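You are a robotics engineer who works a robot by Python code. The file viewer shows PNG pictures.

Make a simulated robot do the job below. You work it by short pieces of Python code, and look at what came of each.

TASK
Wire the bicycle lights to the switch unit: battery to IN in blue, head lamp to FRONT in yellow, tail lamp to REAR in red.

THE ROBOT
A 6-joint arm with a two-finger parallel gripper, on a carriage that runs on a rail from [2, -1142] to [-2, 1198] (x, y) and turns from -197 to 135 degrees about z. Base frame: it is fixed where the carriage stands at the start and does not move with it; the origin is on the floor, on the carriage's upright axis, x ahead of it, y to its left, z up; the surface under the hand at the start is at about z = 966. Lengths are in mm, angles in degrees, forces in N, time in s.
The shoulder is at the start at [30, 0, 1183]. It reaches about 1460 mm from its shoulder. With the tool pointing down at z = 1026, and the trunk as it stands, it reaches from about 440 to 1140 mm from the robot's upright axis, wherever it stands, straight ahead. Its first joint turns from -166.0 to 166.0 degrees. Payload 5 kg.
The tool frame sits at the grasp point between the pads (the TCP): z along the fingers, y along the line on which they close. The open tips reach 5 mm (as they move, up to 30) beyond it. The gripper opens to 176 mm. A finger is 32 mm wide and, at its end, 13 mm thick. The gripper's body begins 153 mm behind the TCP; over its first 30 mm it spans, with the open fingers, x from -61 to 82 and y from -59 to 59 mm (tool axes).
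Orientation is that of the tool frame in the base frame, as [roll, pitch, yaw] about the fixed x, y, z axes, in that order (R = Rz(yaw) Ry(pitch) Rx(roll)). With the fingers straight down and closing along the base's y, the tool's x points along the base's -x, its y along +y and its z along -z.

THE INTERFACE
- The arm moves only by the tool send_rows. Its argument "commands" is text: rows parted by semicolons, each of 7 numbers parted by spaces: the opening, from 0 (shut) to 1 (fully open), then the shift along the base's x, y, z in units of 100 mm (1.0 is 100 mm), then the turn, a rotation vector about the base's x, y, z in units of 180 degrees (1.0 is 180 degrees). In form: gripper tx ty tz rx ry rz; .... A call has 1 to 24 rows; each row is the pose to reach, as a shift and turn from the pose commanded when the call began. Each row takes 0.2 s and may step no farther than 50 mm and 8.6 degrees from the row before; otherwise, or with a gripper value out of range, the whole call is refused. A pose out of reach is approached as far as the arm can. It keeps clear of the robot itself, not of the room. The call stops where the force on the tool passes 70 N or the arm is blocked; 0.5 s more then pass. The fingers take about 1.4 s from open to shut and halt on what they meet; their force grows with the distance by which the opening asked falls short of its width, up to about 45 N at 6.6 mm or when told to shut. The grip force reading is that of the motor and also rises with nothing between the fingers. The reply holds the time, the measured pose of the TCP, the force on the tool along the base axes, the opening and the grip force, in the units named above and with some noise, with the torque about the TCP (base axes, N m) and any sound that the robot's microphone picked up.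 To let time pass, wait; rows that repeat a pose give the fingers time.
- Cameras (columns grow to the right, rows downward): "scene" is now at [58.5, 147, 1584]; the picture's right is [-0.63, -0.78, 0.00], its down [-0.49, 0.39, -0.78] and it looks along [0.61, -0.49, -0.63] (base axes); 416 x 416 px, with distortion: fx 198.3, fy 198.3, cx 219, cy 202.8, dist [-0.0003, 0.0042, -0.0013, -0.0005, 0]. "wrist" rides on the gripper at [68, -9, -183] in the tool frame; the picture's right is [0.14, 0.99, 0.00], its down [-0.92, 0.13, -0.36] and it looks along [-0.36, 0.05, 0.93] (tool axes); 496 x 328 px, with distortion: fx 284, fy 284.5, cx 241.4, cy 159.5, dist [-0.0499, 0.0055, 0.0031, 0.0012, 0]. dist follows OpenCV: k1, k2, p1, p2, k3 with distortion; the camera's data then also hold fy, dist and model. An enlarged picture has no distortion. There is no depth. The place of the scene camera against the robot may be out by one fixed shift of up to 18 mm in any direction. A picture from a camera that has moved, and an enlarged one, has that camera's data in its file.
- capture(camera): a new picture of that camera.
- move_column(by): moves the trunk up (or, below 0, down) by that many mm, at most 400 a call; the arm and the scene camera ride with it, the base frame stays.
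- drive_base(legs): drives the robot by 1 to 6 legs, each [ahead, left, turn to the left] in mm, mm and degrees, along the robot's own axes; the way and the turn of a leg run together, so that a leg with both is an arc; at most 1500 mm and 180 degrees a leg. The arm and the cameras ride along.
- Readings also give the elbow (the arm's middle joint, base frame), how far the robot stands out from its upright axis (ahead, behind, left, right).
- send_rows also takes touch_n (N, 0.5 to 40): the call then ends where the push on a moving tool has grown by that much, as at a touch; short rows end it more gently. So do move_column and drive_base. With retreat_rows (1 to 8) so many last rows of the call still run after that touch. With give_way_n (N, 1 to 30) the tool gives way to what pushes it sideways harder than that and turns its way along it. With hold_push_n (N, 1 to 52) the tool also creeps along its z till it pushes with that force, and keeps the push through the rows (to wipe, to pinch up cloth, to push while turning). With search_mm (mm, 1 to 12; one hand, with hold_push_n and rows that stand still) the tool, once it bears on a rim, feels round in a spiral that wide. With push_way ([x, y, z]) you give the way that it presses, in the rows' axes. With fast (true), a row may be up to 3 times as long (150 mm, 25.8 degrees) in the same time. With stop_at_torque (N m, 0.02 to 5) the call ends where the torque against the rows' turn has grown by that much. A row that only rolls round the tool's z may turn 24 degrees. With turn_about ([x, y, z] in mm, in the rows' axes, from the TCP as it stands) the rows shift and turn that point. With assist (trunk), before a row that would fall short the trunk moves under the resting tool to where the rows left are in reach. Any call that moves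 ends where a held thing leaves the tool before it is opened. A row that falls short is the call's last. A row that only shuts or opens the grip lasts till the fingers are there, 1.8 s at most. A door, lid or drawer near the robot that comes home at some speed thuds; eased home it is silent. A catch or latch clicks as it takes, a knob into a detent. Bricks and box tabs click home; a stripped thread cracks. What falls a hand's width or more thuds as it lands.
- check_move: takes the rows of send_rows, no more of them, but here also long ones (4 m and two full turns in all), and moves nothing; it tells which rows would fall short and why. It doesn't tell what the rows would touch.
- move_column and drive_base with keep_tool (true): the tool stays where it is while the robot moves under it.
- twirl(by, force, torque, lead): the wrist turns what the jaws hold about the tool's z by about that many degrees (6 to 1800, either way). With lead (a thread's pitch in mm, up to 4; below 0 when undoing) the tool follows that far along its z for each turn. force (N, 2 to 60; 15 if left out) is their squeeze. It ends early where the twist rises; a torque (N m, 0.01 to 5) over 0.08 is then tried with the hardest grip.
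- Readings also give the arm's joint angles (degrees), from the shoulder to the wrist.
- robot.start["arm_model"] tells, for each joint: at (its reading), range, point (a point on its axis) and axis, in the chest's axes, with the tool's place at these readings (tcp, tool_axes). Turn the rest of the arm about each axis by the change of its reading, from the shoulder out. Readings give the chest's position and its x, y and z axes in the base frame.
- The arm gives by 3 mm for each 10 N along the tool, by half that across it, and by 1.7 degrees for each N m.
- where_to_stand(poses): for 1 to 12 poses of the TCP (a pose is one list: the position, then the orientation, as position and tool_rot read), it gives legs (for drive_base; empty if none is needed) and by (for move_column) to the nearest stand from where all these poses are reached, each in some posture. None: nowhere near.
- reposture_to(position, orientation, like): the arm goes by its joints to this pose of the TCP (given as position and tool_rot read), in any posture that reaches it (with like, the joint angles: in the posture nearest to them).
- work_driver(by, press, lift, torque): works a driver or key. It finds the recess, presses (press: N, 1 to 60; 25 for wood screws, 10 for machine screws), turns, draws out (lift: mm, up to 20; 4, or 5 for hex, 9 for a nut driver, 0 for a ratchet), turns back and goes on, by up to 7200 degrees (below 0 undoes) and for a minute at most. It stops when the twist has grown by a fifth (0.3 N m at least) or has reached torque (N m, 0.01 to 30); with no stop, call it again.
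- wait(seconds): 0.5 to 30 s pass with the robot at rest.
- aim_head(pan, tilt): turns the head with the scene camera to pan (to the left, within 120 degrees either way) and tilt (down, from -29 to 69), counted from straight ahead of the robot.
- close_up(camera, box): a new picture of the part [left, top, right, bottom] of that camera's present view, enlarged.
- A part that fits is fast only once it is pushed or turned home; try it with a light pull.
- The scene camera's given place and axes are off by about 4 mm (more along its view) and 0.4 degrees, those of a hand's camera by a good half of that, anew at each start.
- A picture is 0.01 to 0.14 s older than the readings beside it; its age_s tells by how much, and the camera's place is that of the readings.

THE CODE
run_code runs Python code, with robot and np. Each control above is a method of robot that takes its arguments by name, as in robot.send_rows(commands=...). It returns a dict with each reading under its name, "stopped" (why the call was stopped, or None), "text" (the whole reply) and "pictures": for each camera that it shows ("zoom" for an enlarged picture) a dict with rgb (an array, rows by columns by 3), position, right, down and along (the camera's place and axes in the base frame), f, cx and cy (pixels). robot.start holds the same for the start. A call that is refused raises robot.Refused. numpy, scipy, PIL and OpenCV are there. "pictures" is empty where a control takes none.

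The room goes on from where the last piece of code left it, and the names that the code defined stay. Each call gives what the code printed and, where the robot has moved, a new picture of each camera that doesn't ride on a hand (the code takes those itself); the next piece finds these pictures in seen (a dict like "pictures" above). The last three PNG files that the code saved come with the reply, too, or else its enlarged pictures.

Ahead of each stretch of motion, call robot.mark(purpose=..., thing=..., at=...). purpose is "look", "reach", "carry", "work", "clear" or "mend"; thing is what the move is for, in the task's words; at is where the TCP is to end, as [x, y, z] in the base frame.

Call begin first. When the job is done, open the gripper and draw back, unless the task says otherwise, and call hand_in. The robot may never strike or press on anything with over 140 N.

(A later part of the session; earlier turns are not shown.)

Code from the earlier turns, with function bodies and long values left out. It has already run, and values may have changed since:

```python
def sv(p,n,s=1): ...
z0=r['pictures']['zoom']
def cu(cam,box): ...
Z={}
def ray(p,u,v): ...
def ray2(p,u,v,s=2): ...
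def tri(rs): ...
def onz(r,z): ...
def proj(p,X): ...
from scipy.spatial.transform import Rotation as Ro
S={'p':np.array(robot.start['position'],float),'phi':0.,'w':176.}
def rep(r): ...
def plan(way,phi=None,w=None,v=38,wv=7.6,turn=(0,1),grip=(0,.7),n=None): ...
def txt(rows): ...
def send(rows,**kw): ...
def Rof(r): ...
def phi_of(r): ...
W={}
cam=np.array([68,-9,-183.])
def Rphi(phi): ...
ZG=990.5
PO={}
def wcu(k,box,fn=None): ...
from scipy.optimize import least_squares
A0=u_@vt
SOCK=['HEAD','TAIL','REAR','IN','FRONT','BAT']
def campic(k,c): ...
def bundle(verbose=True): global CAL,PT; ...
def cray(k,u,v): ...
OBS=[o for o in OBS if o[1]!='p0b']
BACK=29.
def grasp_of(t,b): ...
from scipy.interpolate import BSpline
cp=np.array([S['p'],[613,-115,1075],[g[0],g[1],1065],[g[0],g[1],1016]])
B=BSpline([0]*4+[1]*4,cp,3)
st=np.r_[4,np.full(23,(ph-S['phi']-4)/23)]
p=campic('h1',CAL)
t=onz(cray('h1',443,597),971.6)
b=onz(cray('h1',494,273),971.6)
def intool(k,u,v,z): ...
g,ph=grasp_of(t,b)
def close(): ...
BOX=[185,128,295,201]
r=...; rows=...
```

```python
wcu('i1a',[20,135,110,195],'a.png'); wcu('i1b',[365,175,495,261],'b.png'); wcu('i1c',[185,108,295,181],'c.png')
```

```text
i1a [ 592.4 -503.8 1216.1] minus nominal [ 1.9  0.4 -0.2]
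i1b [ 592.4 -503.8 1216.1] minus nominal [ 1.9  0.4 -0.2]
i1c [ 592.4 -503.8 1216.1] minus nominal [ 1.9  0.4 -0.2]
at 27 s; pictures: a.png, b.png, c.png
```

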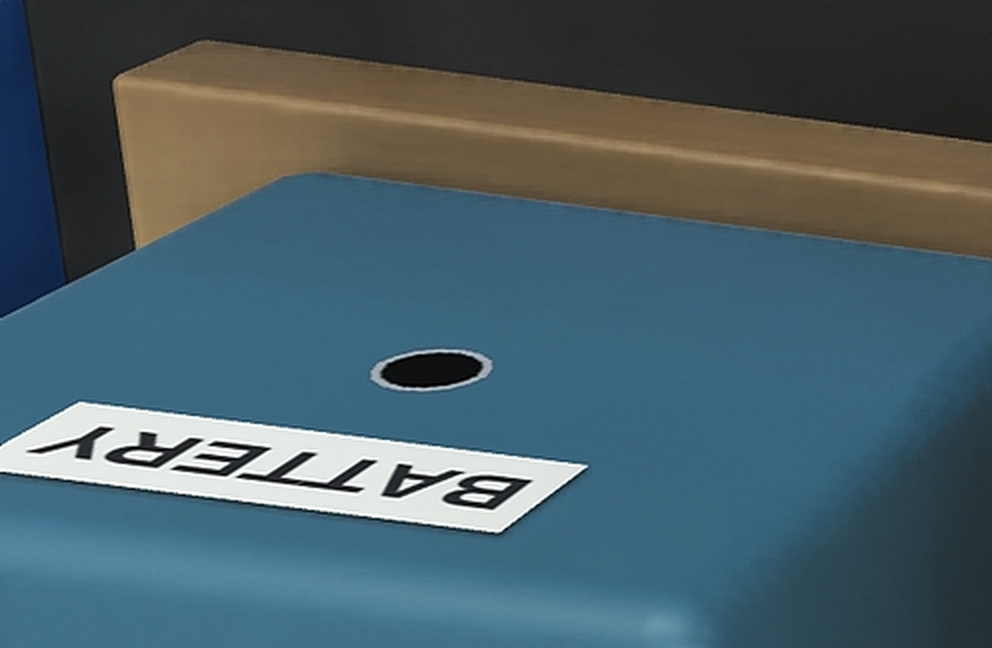

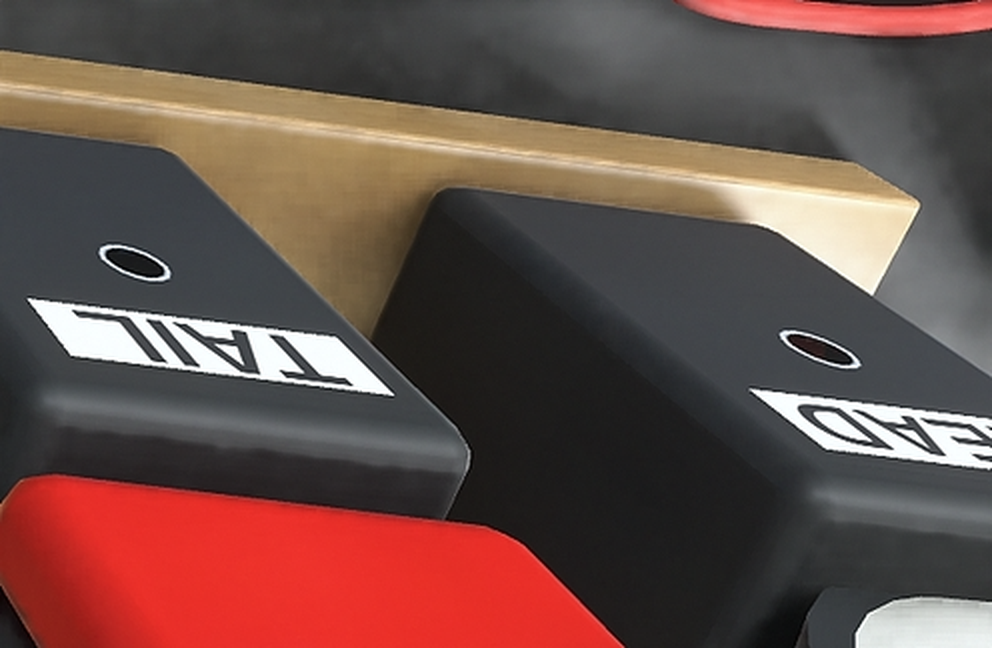

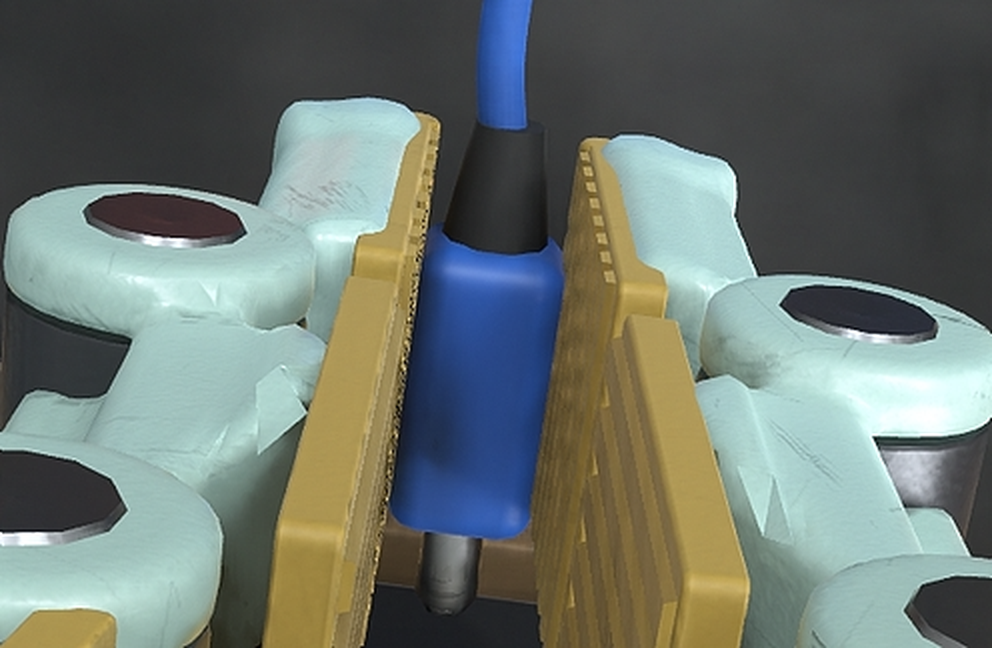

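```python
OBS+=[('BAT','i1a',432,370),('brd','i1a',114,80),('TAIL','i1b',135,262),('HEAD','i1b',820,350),('IN','i1',414,456),('IN','i1s',413,356),('REAR','i1s',250,430),
('bLt','h1',443,595),('bLb','h1',494,274),('bLt','g1',438,606),('bLb','g1',505,128),('yLb','h1',761,325),('yLb','g1',912,195),
('brd2','i1b',920,204),('brd2','s1',189,655),('brd2','w2',655,301),('held1','i1c',510,130),('held1','i1s',606,477)]
def pkey(k): return tuple(np.round(np.r_[PO[k][0],PO[k][1]],2))
DP={}
def campic(k,c,dp=None):
    dp=DP if dp is None else dp
    p=dict(Z[k])
    if k in PO:
        e=dp.get(pkey(k),np.zeros(6))
        t,ph=PO[k];R=Ro.from_rotvec(np.radians(e[3:])).as_matrix()@Rphi(ph); A=R@Ro.from_rotvec(np.radians(c[3:6])).as_matrix()@A0
        p['position']=t+e[:3]+R@(cam+c[:3])
    else:
        A=Ro.from_rotvec(np.radians(c[9:12])).as_matrix()@np.array([z0['right'],z0['down'],z0['along']]).T
        p['position']=z0['position']+c[6:9]
    p['right'],p['down'],p['along']=A.T; return p
def bundle():
    global CAL,PT,DPF
    names=sorted({o[0] for o in OBS}); X0=[]; pk=sorted({pkey(o[1]) for o in OBS if o[1] in PO}); m0=16+6*len(pk)
    for n in names:
        rs=[ray2(campic(k,CAL),u,v) for m,k,u,v in OBS if m==n]
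        X0.append(PT[n] if n in PT else tri(rs)[0])
    def res(x):
        c=x[:12];zp,zs,xs,sl=x[12:16];E=x[16:m0].reshape(-1,6);dp=dict(zip(pk,E));X=dict(zip(names,x[m0:].reshape(-1,3)));out=[]
        cp={k:campic(k,c,dp) for k in {o[1] for o in OBS}}
        for n,k,u,v in OBS:
            p=cp[k];d=np.linalg.norm(X[n]-p['position'])
            sg=(.1+d/3500) if n in SOCK else (.4+d/2000)
            out+=list((proj(p,X[n])-[(u+.5)/2-.5,(v+.5)/2-.5])/p['f']*d/sg)
        for n in names:
            if n[0] in 'rby' and n[1] in 'LR': out.append((X[n][2]-zp)/.3)
            if n in SOCK: out+=[(X[n][2]-zs)/.2,(X[n][0]-xs-sl*(X[n][1]+460)/100)/.2]
        out+=list(c[:3]/3)+list(c[3:6]/.3)+list(c[6:9]/10)+list(c[9:12]/.5)+[(zp-972.5)/2]+list((E/[.7,.7,.4,.1,.1,.15]).ravel())
        return np.array(out)
    s=least_squares(res,np.r_[CAL,972,1015,700,0,np.zeros(6*len(pk)),np.ravel(X0)])
    CAL=s.x[:12];PT=dict(zip(names,s.x[m0:].reshape(-1,3)));DPF=dict(zip(pk,s.x[16:m0].reshape(-1,6)))
    C=np.linalg.inv(s.jac.T@s.jac)
    print('cal',CAL,'zp,zs,xs,slope',s.x[12:16],'rms',np.sqrt(np.mean(s.fun**2)),'sd dz',np.sqrt(C[12,12]+C[13,13]-2*C[12,13]))
    for n in names: print(n,PT[n])
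    for k in pk: print(np.array(k),DPF[k])
    print([(o[:2],s.fun[2*i:2*i+2].round(1)) for i,o in enumerate(OBS) if abs(s.fun[2*i:2*i+2]).max()>1.5])
    return s
s=bundle()
ZP=s.x[12];H=ZG-ZP
print('tip',intool('i1',446,324,H),'boot',intool('i1c',510,130,H),'sock',intool('i1',414,456,S['p'][2]-s.x[13]))
```

```text
cal [-1.45  1.26 -3.51 -0.   -0.06 -0.28 -4.02  7.18 -6.01 -0.02  0.06 -0.06] zp,zs,xs,slope [ 971.17 1013.94  700.1    -0.4 ] rms 0.389851190473623 sd dz 0.5662893326290557
BAT [ 700.8  -636.55 1013.93]
FRONT [ 700.44 -541.41 1013.96]
HEAD [ 699.42 -281.41 1013.99]
IN [ 700.25 -496.14 1013.92]
REAR [ 700.07 -451.06 1013.94]
TAIL [ 699.67 -366.15 1013.89]
bLb [ 558.92 -118.6   971.16]
bLt [561.24 -73.8  971.14]
bRb [ 532.02 -575.85  971.17]
bRt [ 529.91 -621.05  971.15]
brd [ 696.76 -686.34  975.42]
brd2 [ 694.81 -236.72  975.58]
held1 [ 642.62 -495.59 1013.48]
rLb [ 666.47 -110.56  971.27]
rLt [671.1  -66.15 971.18]
rRb [ 618.69 -566.09  971.17]
rRt [ 614.64 -611.12  971.15]
yLb [ 524.33 -115.43  971.21]
yLt [526.39 -70.4  971.17]
yRb [ 498.47 -573.2   971.16]
yRt [ 496.23 -617.99  971.11]
[ 558.78 -101.94  990.5    86.41] [ 0.2   0.05  0.02  0.   -0.    0.01]
[ 561.23 -102.71 1016.     87.08] [ 0.55 -0.33 -0.04 -0.   -0.01  0.03]
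[ 613. -115. 1012.  -93.] [-0.59 -0.2   0.02 -0.    0.01 -0.01]
[ 616. -589.  989.   85.] [ 0.14 -0.07 -0.02 -0.   -0.    0.  ]
[ 616.  -588.  1065.    84.5] [-0.79 -0.3  -0.   -0.    0.03 -0.  ]
[ 658.5 -495.2 1033.3    0. ] [ 0.21 -0.01 -0.01 -0.03  0.02  0.1 ]
[ 682.4 -467.9 1315.2    0. ] [ 0.29  0.81  0.09  0.02 -0.02 -0.07]
[]
tip [-27.9    0.1   19.33] boot [16.36 -0.46 19.33] sock [-41.52  -1.03  19.36]
at 27 s; pictures: none, as the robot has not moved
```

```python
y,z=-496.3,1033.5
robot.mark(purpose='work',thing='blue plug into IN',at=[681,y,z])
rows=[(np.array([x,y,z]),0,0) for x in [662.5,666.5,669.5,671.5,673,674.5,676,677.5,679,680,681,682,683,684]]
r=send(rows,touch_n=12)
wcu('j1',[185,140,295,213],'a.png')
sv(cu('scene',[222,164,254,196]),'c.png',2)
```

```text
{'stopped': "stopped in row 12: the force on the tool changed by as much as was asked; the commanded pose now lies on the row's line, as far along as the tool got", 'time': 30.0, 'position': [678.6, -496.2, 1033.7], 'tool_rot': [-179.7, -0.2, -180.0], 'contact_force': [1.2, -2.1, -0.4], 'ft_torque': [-0.05, -0.04, -0.08], 'width': 12.7, 'grip_force': 44.9, 'joint angles': [37.3, 39.1, 0.0, 94.5, -0.5, 46.4, -36.9]}
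["stopped in row 12: the force on the tool changed by as much as was asked; the commanded pose now lies on the row's line, as far along as the tool got"]
j1 [ 614.  -505.4 1217.7] minus nominal [ 3.4 -0.2  1. ]
at 30 s; pictures: scene, a.png, c.png
```

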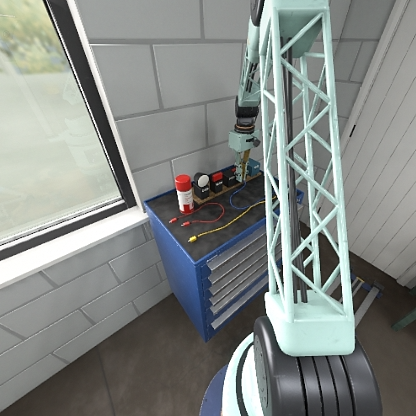

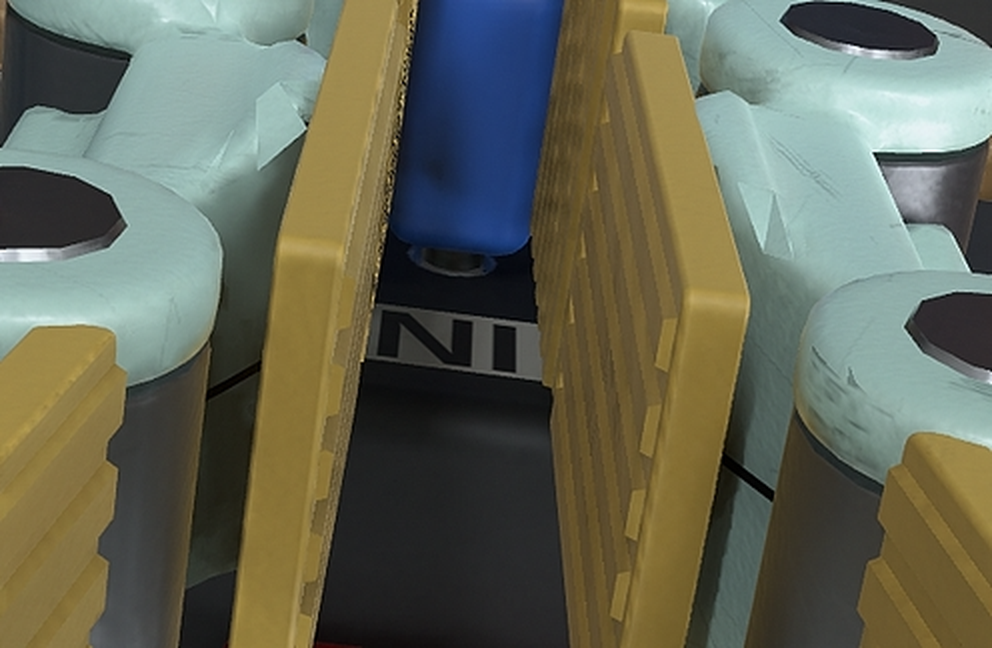

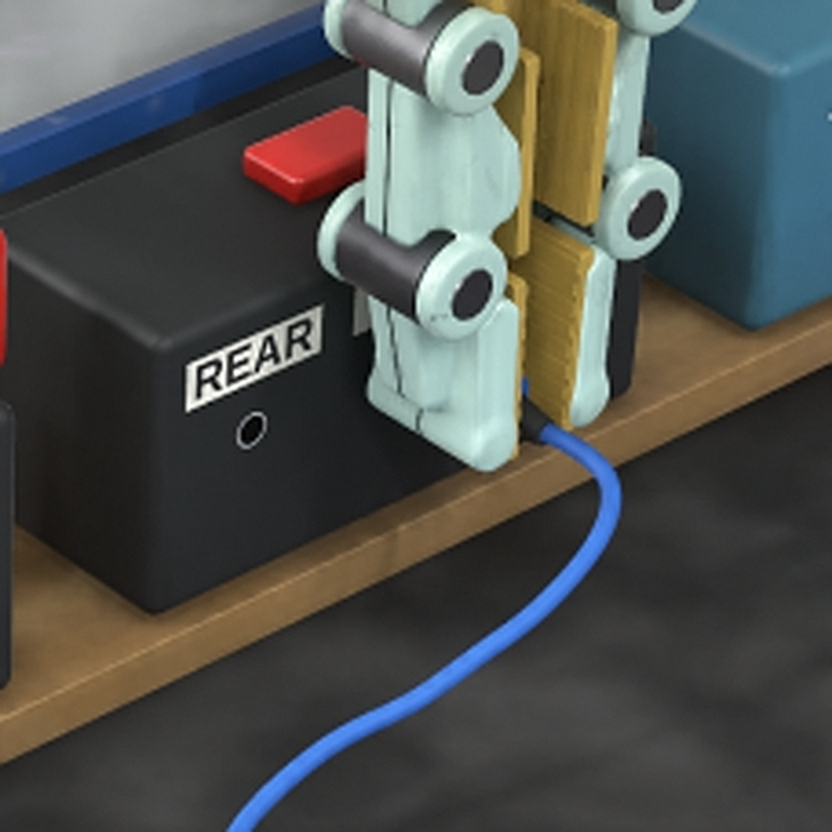

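```python
print('sock',intool('j1',452,259,H))
y=-496.5
x0=S['p'][0]; S['phi']=0.
rows=[(np.array([x0+d,y,S['p'][2]]),0,0) for d in [1.5,3,4,5,6,6,6]]
r=send(rows)
wcu('j1b',[185,140,295,213],'a.png')
sv(cu('scene',[222,164,254,196]),'c.png',2)
```

```text
sock [-21.54  -0.21  19.33]
{'stopped': None, 'time': 31.4, 'position': [681.0, -495.9, 1034.0], 'tool_rot': [179.9, -0.3, 179.9], 'contact_force': [-9.7, -2.4, 1.5], 'ft_torque': [-0.03, 0.23, -0.08], 'width': 12.7, 'grip_force': 45.0, 'joint angles': [37.2, 39.4, 0.0, 93.8, -0.2, 47.0, -37.0]}
['mean force: [-8.57, -1.99, 1.0]', 'heard: snap']
j1b [ 616.1 -505.4 1218.4] minus nominal [-0.5  0.1  1.7]
at 31 s; pictures: scene, a.png, c.png
```

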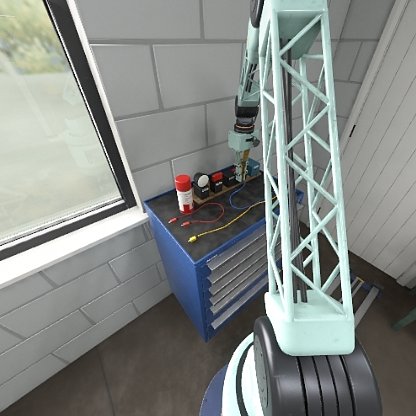

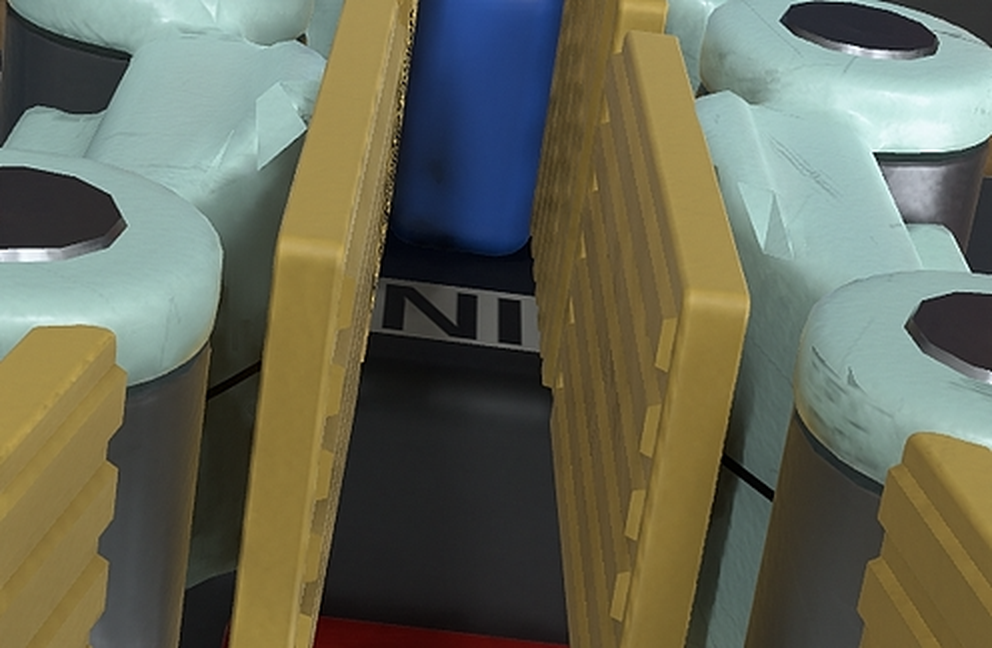

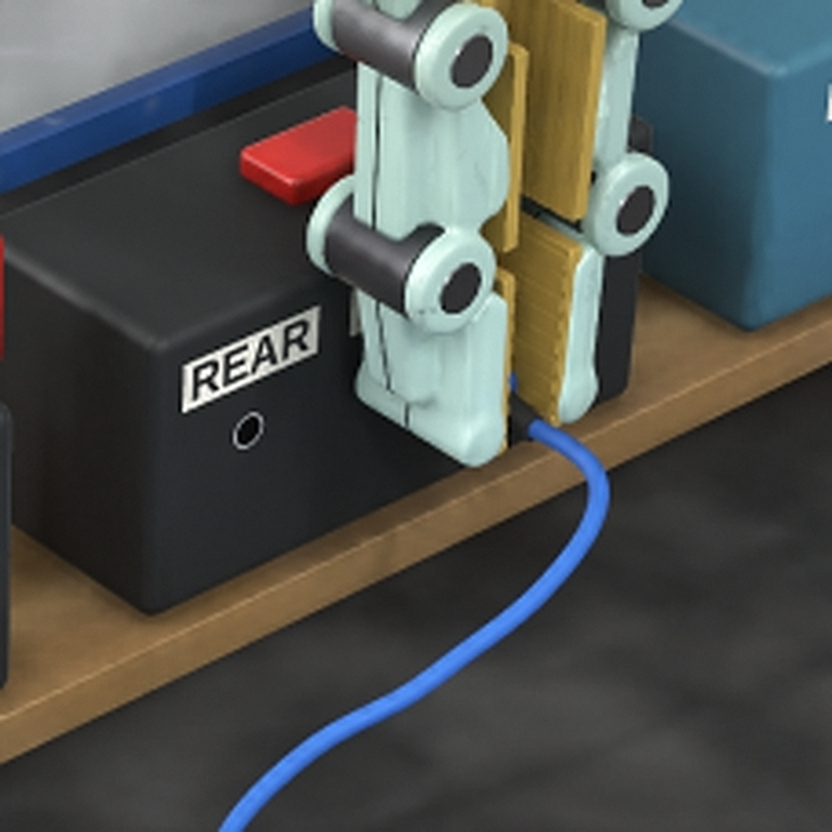

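```python
q=np.array([680.0,-496.8,S['p'][2]])
robot.mark(purpose='work',thing='blue plug in IN, light pull',at=list(q))
r=send([(q+[2,0,0],0,0),(q,0,0),(q,0,0),(q,0,0)])
wcu('j1c',[185,140,295,213],'a.png')
sv(cu('scene',[200,150,300,250]),'c.png',2)
```

```text
{'stopped': None, 'time': 32.3, 'position': [680.8, -495.9, 1033.7], 'tool_rot': [179.9, 0.3, 180.0], 'contact_force': [5.2, 0.6, -0.9], 'ft_torque': [0.0, -0.07, -0.03], 'width': 12.7, 'grip_force': 45.0, 'joint angles': [37.4, 39.2, 0.0, 94.4, 0.4, 46.2, -37.7]}
['mean force: [4.02, -0.2, 0.08]']
j1c [ 614.2 -506.1 1217.2] minus nominal [ 2.2 -0.3  0.5]
at 32 s; pictures: scene, a.png, c.png
```

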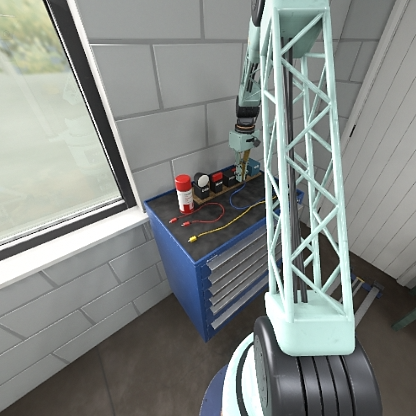

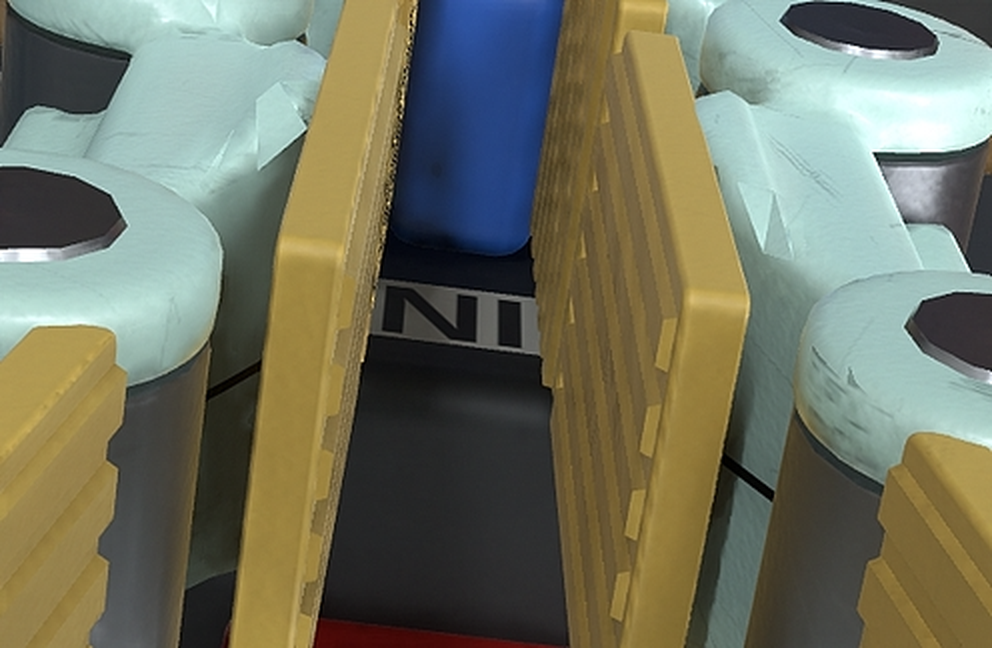

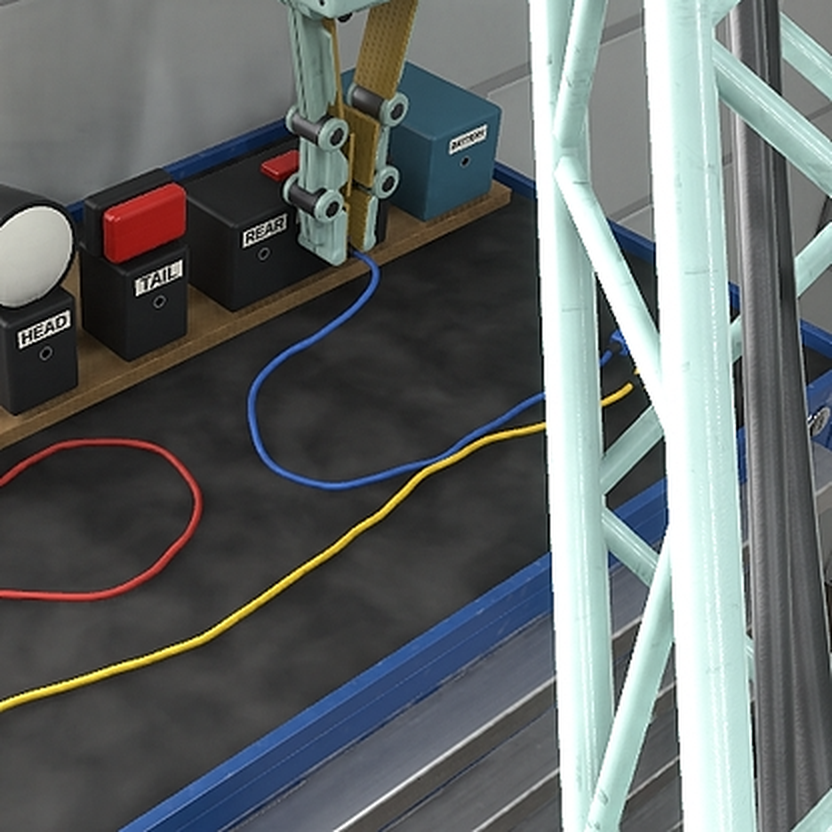

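```python
def release(xn,thing,w=22):
    q=S['p'].copy();q[0]=xn
    robot.mark(purpose='clear',thing=thing,at=list(q))
    return send([(q,0,w),(q,0,w)])
r=release(681.0,'blue plug in IN')
g,ph=grasp_of(PT['bRt'],PT['bRb']);print(g,ph)
q=S['p']
rows=plan([q+[-6,0,45],[600,-550,1075],[g[0],g[1],1055],[g[0],g[1],1018]],phi=ph,w=22,turn=(.22,.95))
print(len(rows),robot.check_move(commands=txt(rows))['text']); print([(p.round(),round(a)) for p,a,_ in rows[:8]])
robot.mark(purpose='reach',thing='blue lead, plug for the battery',at=list(g))
if r['width']>19:
    r=send(rows)
    wcu('h2',[170,75,320,174],'a.png')
    sv(cu('scene',[218,150,266,198]),'c.png',2)
```

```text
{'stopped': None, 'time': 33.5, 'position': [680.6, -495.8, 1034.0], 'tool_rot': [-179.9, 0.1, -180.0], 'contact_force': [-0.1, -0.3, 0.1], 'ft_torque': [0.02, -0.01, -0.03], 'width': 21.3, 'grip_force': 0.0, 'joint angles': [37.3, 39.2, 0.0, 94.4, -0.1, 46.2, -37.3]}
[]
[ 531.27 -591.96  990.5 ] -92.66961153620682
19 every row is in reach
[(array([ 681., -497., 1035.]), 0), (array([ 680., -497., 1040.]), 0), (array([ 678., -498., 1049.]), 0), (array([ 673., -500., 1059.]), 0), (array([ 664., -506., 1070.]), -2), (array([ 651., -514., 1076.]), -8), (array([ 638., -523., 1077.]), -16), (array([ 625., -532., 1076.]), -23)]
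{'stopped': None, 'time': 37.6, 'position': [530.0, -590.5, 1016.7], 'tool_rot': [-179.9, -0.3, 87.3], 'contact_force': [0.3, -0.3, -0.1], 'ft_torque': [-0.02, -0.01, 0.0], 'width': 21.3, 'grip_force': 0.1, 'joint angles': [49.8, 37.4, 0.0, 101.0, 0.3, 41.9, 42.6]}
[]
h2 [ 524.7 -524.1 1200.7] minus nominal [-0.75 -0.49 -0.3 ]
at 38 s; pictures: scene, a.png, c.png
```

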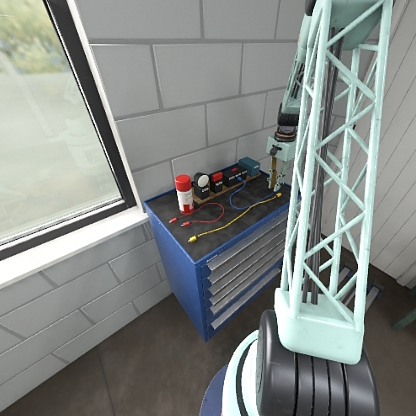

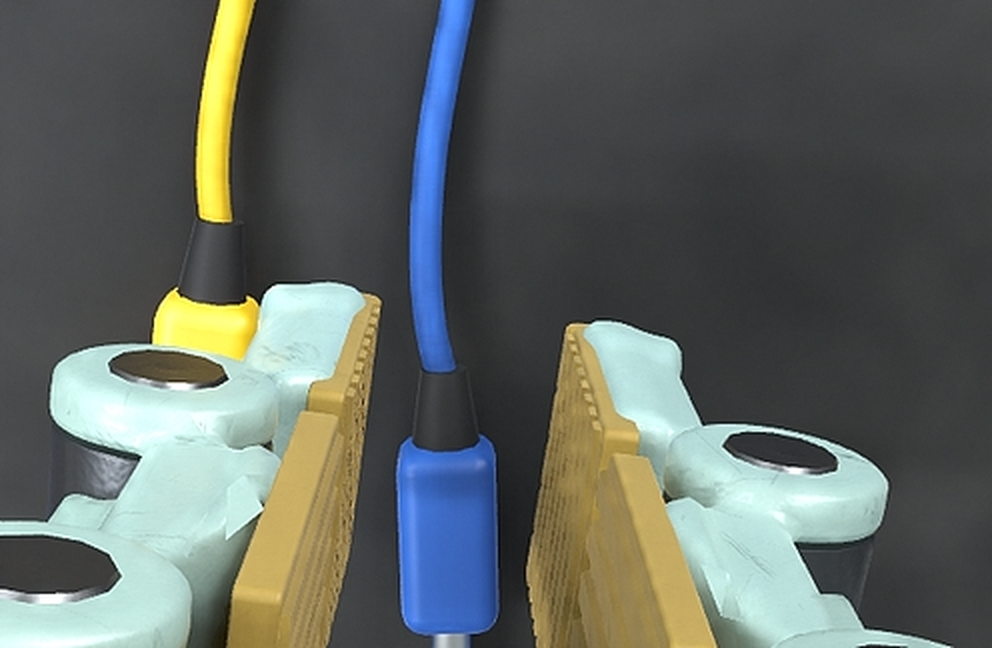

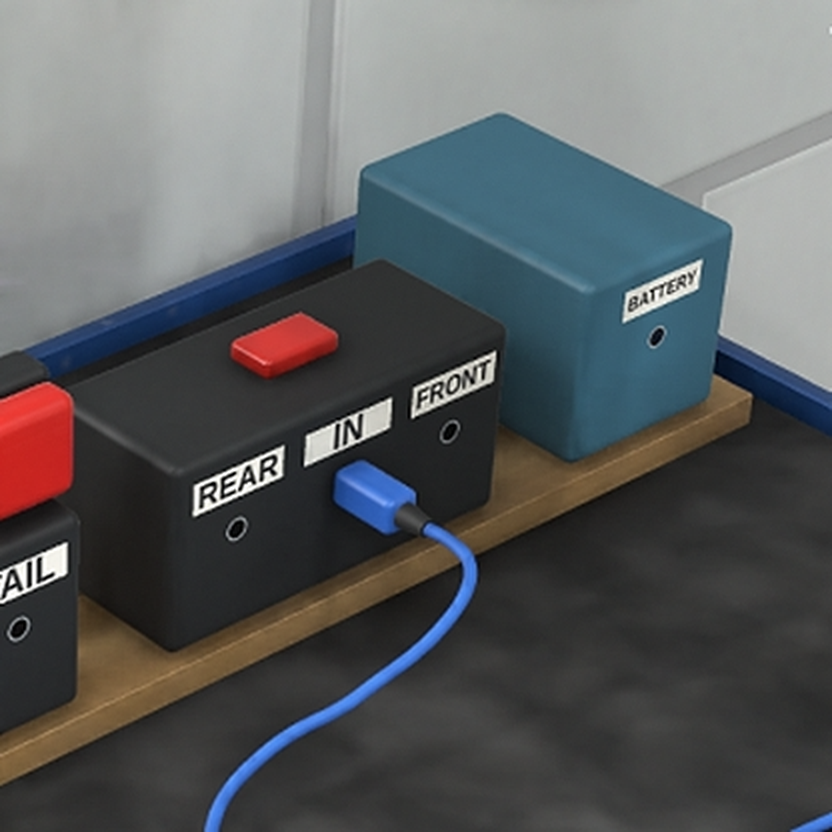

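```python
HB=[170,100,320,199]
wcu('h2b',HB,'a.png')
```

```text
h2b [ 524.7 -524.1 1200.7] minus nominal [-0.75 -0.49 -0.3 ]
at 38 s; pictures: a.png
```

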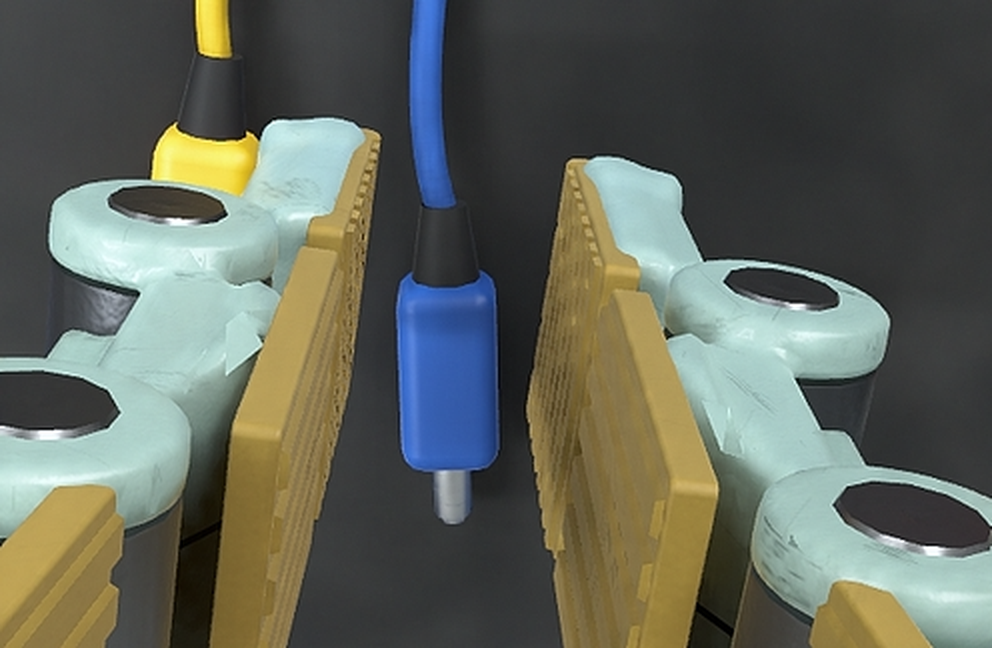

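```python
t=onz(cray('h2b',452,520),ZP);b=onz(cray('h2b',442,208),ZP);print(t,b,np.linalg.norm(t-b),'yellow boot',onz(cray('h2b',218,58),ZP))
g,ph=grasp_of(t,b);print(g,ph)
GB=[185,108,295,181]
def descend(g,ph,thing,w=22):
    robot.mark(purpose='reach',thing=thing,at=list(g))
    n=max(5,int(np.ceil(abs(ph-S['phi'])/7/.6)))
    return send(plan([[g[0],g[1],1012],[g[0],g[1],1004],g],phi=ph,w=w,n=n,turn=(0,.6)))
r=descend(g,ph,'blue lead, plug for the battery')
wcu('g2',GB,'a.png')
```

```text
[ 534.25 -634.99  971.17] [ 528.84 -590.51  971.17] 44.80342017623696 yellow boot [ 498.92 -573.73  971.17]
[ 530.76 -606.3   990.5 ] -83.0633959738947
{'stopped': None, 'time': 39.0, 'position': [530.1, -606.0, 990.1], 'tool_rot': [-179.9, 0.1, 96.9], 'contact_force': [-0.2, 0.0, -0.3], 'ft_torque': [-0.02, -0.02, 0.0], 'width': 21.3, 'grip_force': 0.0, 'joint angles': [50.4, 39.6, 0.0, 100.5, -0.2, 39.9, 32.8]}
[]
g2 [ 513.6 -538.4 1172.8] minus nominal [-0.02  1.48 -0.7 ]
at 39 s; pictures: scene, a.png
```

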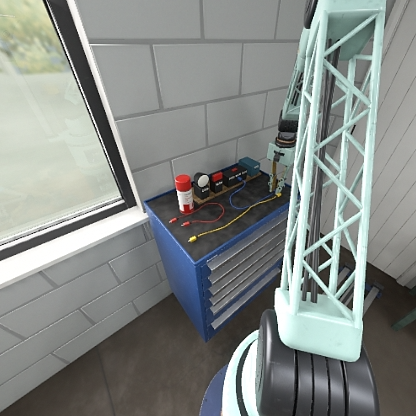

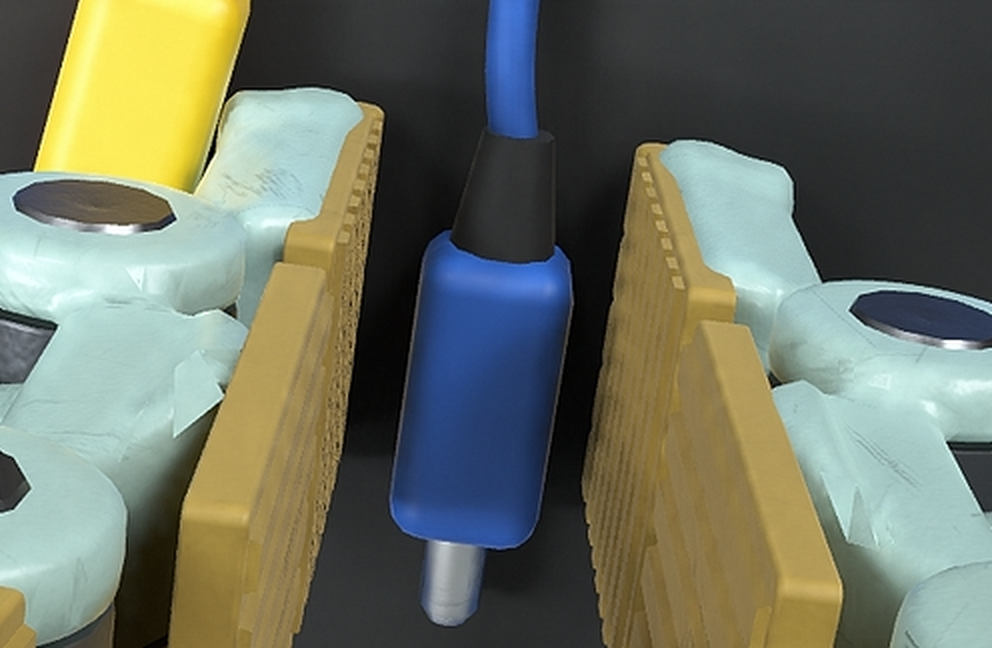

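```python
IB=[185,140,295,213]; ZI=1033.7
r=close()
if 10<r['width']<15:
    pre=np.array([660,-637.2,ZI]);q=S['p']
    robot.mark(purpose='carry',thing='blue lead, plug for the battery',at=list(pre))
    rows=plan([q+[2,-2,48],[600,-637,1040],pre],phi=0,w=0,v=30,turn=(.08,.95))
    print(len(rows),robot.check_move(commands=txt(rows))['text'])
    r=send(rows)
    wcu('i2',IB,'a.png'); wcu('i2c',GB,'b.png')
    sv(cu('scene',[200,150,300,250]),'c.png',2)
```

```text
{'stopped': None, 'time': 39.9, 'position': [530.1, -606.1, 990.2], 'tool_rot': [-179.9, 0.1, 96.9], 'contact_force': [0.4, -0.2, 0.2], 'ft_torque': [-0.03, 0.0, -0.04], 'width': 12.9, 'grip_force': 44.3, 'joint angles': [50.4, 39.6, 0.0, 100.5, -0.2, 39.9, 32.8]}
['mean force: [0.28, -0.04, 0.02]']
14 every row is in reach
{'stopped': None, 'time': 43.0, 'position': [660.2, -636.1, 1032.5], 'tool_rot': [179.9, 0.2, 179.9], 'contact_force': [1.0, -0.6, -0.1], 'ft_torque': [0.0, 0.0, 0.01], 'width': 13.2, 'grip_force': 44.4, 'joint angles': [45.4, 45.0, 0.0, 81.7, 0.2, 53.3, -45.3]}
[]
i2 [ 593.1 -645.6 1216.6] minus nominal [ 1.1  0.6 -0.1]
i2c [ 593.1 -645.6 1216.6] minus nominal [ 1.1  0.6 -0.1]
at 43 s; pictures: scene, a.png, b.png, c.png
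```

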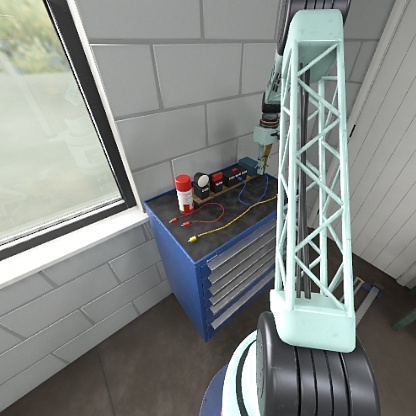

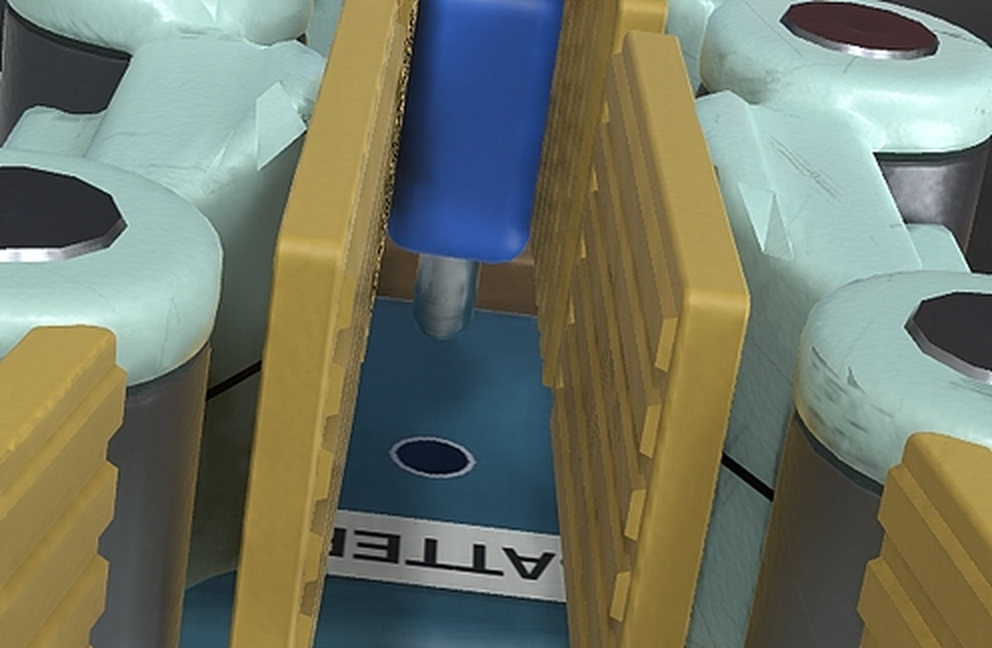

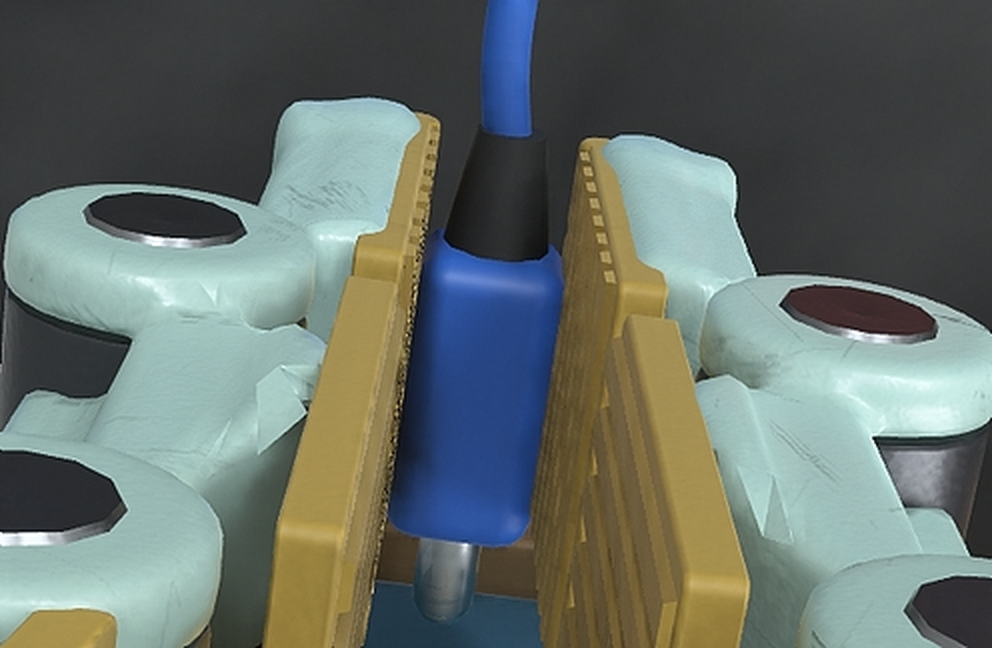

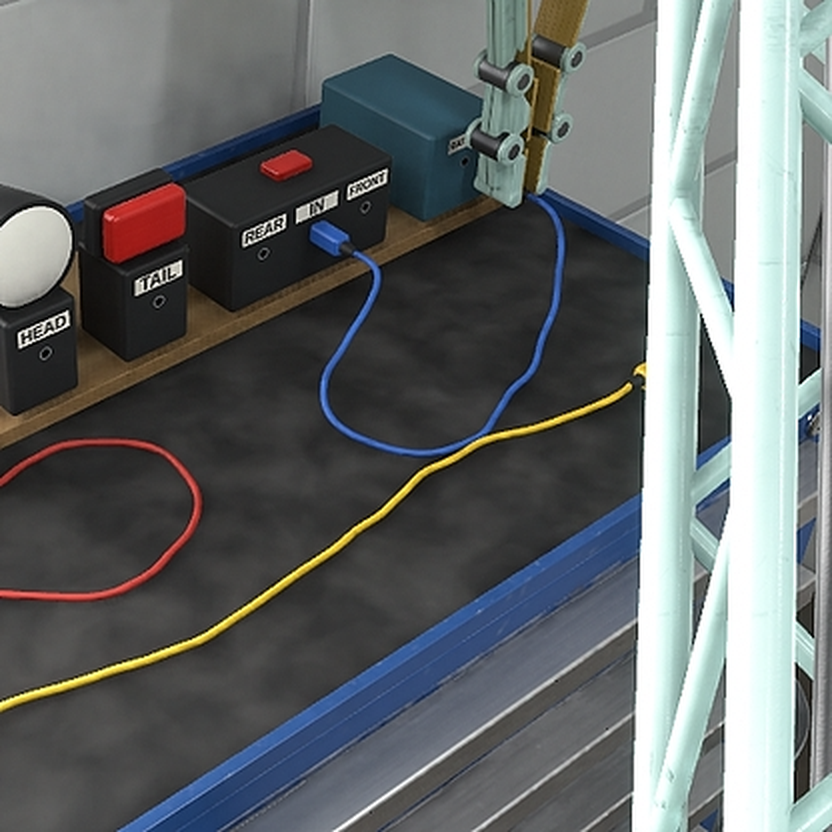

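```python
def insert(k,tip,sock,thing,dz=0):
    t=intool(k,*tip,H);s_=intool(k,*sock,H); gap=t[0]-s_[0]; dy=s_[1]-t[1]-.2
    q=S['p'].copy(); xs=q[0]+gap+9.3; y=q[1]+dy; z=q[2]+dz; print('tip',t,'sock',s_,'gap',gap,'dy',dy,'seat',xs)
    robot.mark(purpose='work',thing=thing,at=[xs,y,z])
    x1=q[0]+gap
    xx=list(np.linspace(q[0],x1-1.5,4)[1:])+list(np.linspace(x1-1.5,xs+4.2,9)[1:])+[xs+4.2]*2
    r=send([(np.array([x,y,z]),0,0) for x in xx],touch_n=26)
    return r,xs
def meanf(r):
    return np.array(r['mean force']) if 'mean force' in r else np.array(r['contact_force'])
def pull(r,thing):
    f=meanf(r); q=S['p'].copy(); xn=q[0]+f[0]/2.75; q[0]=xn-1.4; q[1]+=np.clip(f[1]/6,-.5,.5)
    robot.mark(purpose='work',thing=thing+', light pull',at=list(q))
    r=send([(q+[2,0,0],0,0),(q,0,0),(q,0,0),(q,0,0)]); print('neutral',xn); return r,xn
r,xs=insert('i2',(443,332),(433,457),'blue plug into the battery')
wcu('j2',IB,'a.png')
if r['stopped'] is None and 'snap' in r['text']:
    r,xn=pull(r,'blue plug in the battery'); wcu('j2b',IB,'b.png')
```

```text
tip [-28.72  -0.06  19.33] sock [-41.35   0.71  19.33] gap 12.628984462817698 dy 0.5677336292986184 seat 681.9289844628177
{'stopped': None, 'time': 45.8, 'position': [682.6, -635.6, 1033.2], 'tool_rot': [179.8, -0.3, -180.0], 'contact_force': [-12.3, 1.1, 1.2], 'ft_torque': [0.02, 0.23, 0.03], 'width': 12.7, 'grip_force': 44.1, 'joint angles': [44.2, 46.4, 0.0, 78.6, -0.3, 55.4, -44.0]}
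['mean force: [-11.42, 1.29, 1.3]', 'heard: snap']
j2 [ 617.1 -645.9 1217.4] minus nominal [-1.03 -0.27  0.7 ]
{'stopped': None, 'time': 46.8, 'position': [682.4, -635.5, 1033.0], 'tool_rot': [-179.8, 0.1, -180.0], 'contact_force': [2.9, -0.7, -0.2], 'ft_torque': [-0.01, -0.07, 0.05], 'width': 12.7, 'grip_force': 44.7, 'joint angles': [44.4, 46.1, 0.0, 79.2, 0.1, 54.5, -44.4]}
['mean force: [2.83, -0.42, -0.79]']
neutral 681.9762571900905
j2b [ 614.4 -646.  1216.9] minus nominal [ 1.82 -0.58  0.2 ]
at 47 s; pictures: scene, a.png, b.png
```

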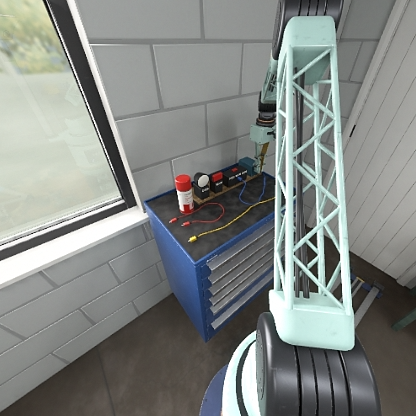

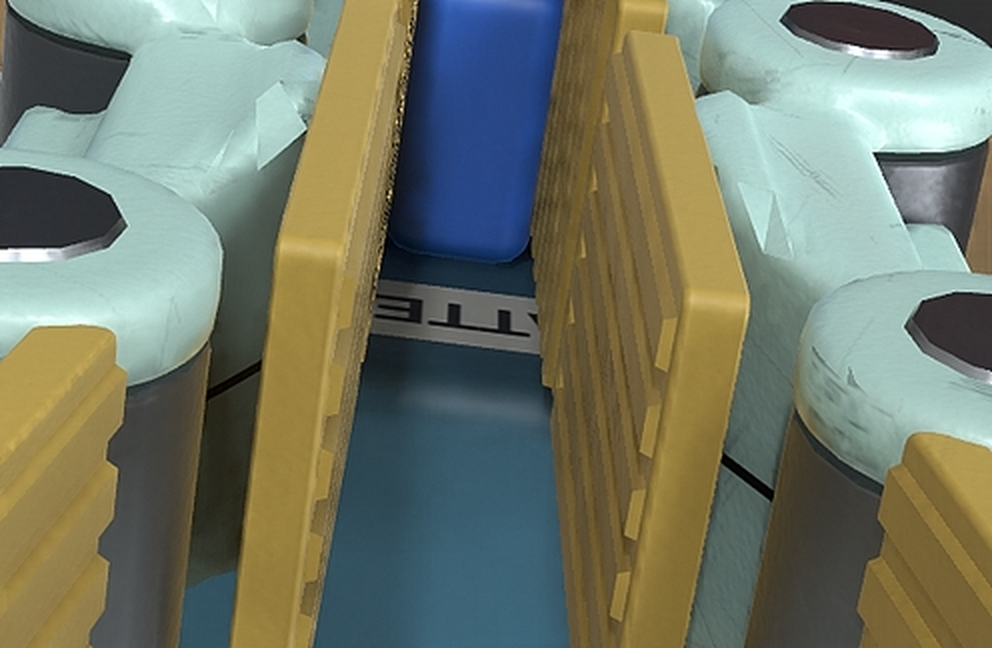

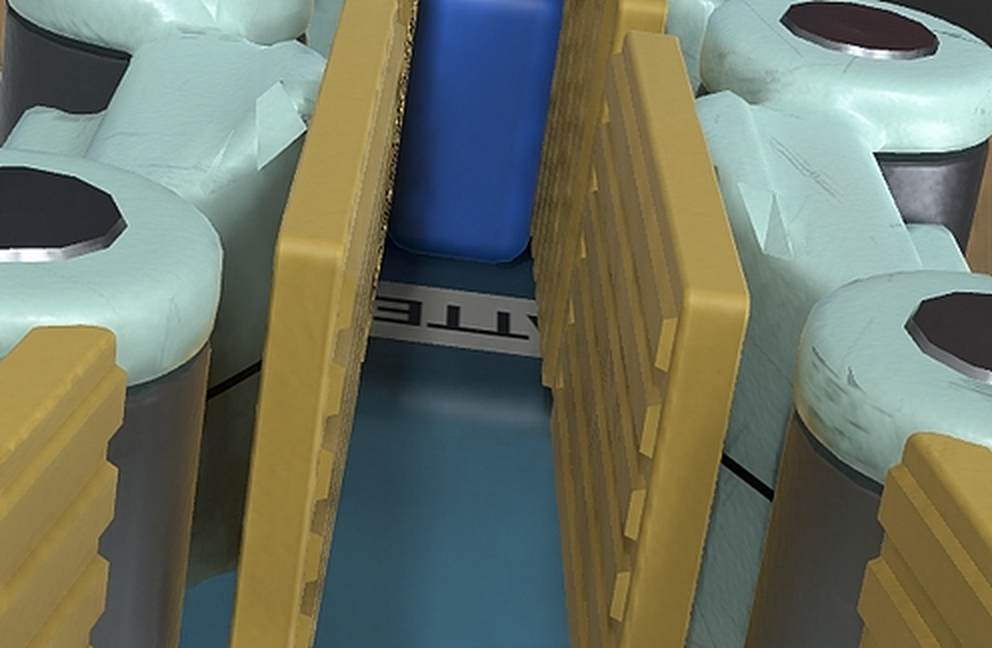

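```python
r=release(xn-.3,'blue plug in the battery')
g,ph=grasp_of(PT['yRt'],PT['yRb']);print(g,ph)
q=S['p']
rows=plan([q+[-8,0,45],[590,-610,1075],[g[0],g[1],1055],[g[0],g[1],1018]],phi=ph,w=24,turn=(.22,.95))
print(len(rows),robot.check_move(commands=txt(rows))['text'])
robot.mark(purpose='reach',thing='yellow lead, plug for FRONT',at=list(g))
if r['width']>19:
    r=send(rows)
    wcu('h3',HB,'a.png')
    sv(cu('scene',[200,150,300,250]),'c.png',2)
```

```text
{'stopped': None, 'time': 47.6, 'position': [679.7, -636.8, 1033.2], 'tool_rot': [-179.9, 0.2, 179.9], 'contact_force': [-0.4, 0.7, -0.1], 'ft_torque': [0.0, 0.02, 0.02], 'width': 21.7, 'grip_force': 0.1, 'joint angles': [44.4, 46.1, 0.0, 79.2, 0.2, 54.5, -44.5]}
[]
[ 497.68 -589.1   990.5 ] -92.86402824240004
19 every row is in reach
{'stopped': None, 'time': 51.8, 'position': [498.2, -589.1, 1017.7], 'tool_rot': [179.7, -0.1, 87.0], 'contact_force': [-0.6, -0.1, -0.3], 'ft_torque': [0.01, 0.01, 0.0], 'width': 24.7, 'grip_force': 0.0, 'joint angles': [51.7, 35.8, 0.0, 104.6, 0.4, 39.5, 41.0]}
[]
h3 [ 490.9 -522.3 1200.4] minus nominal [-1.18 -1.56 -0.6 ]
at 52 s; pictures: scene, a.png, c.png
```

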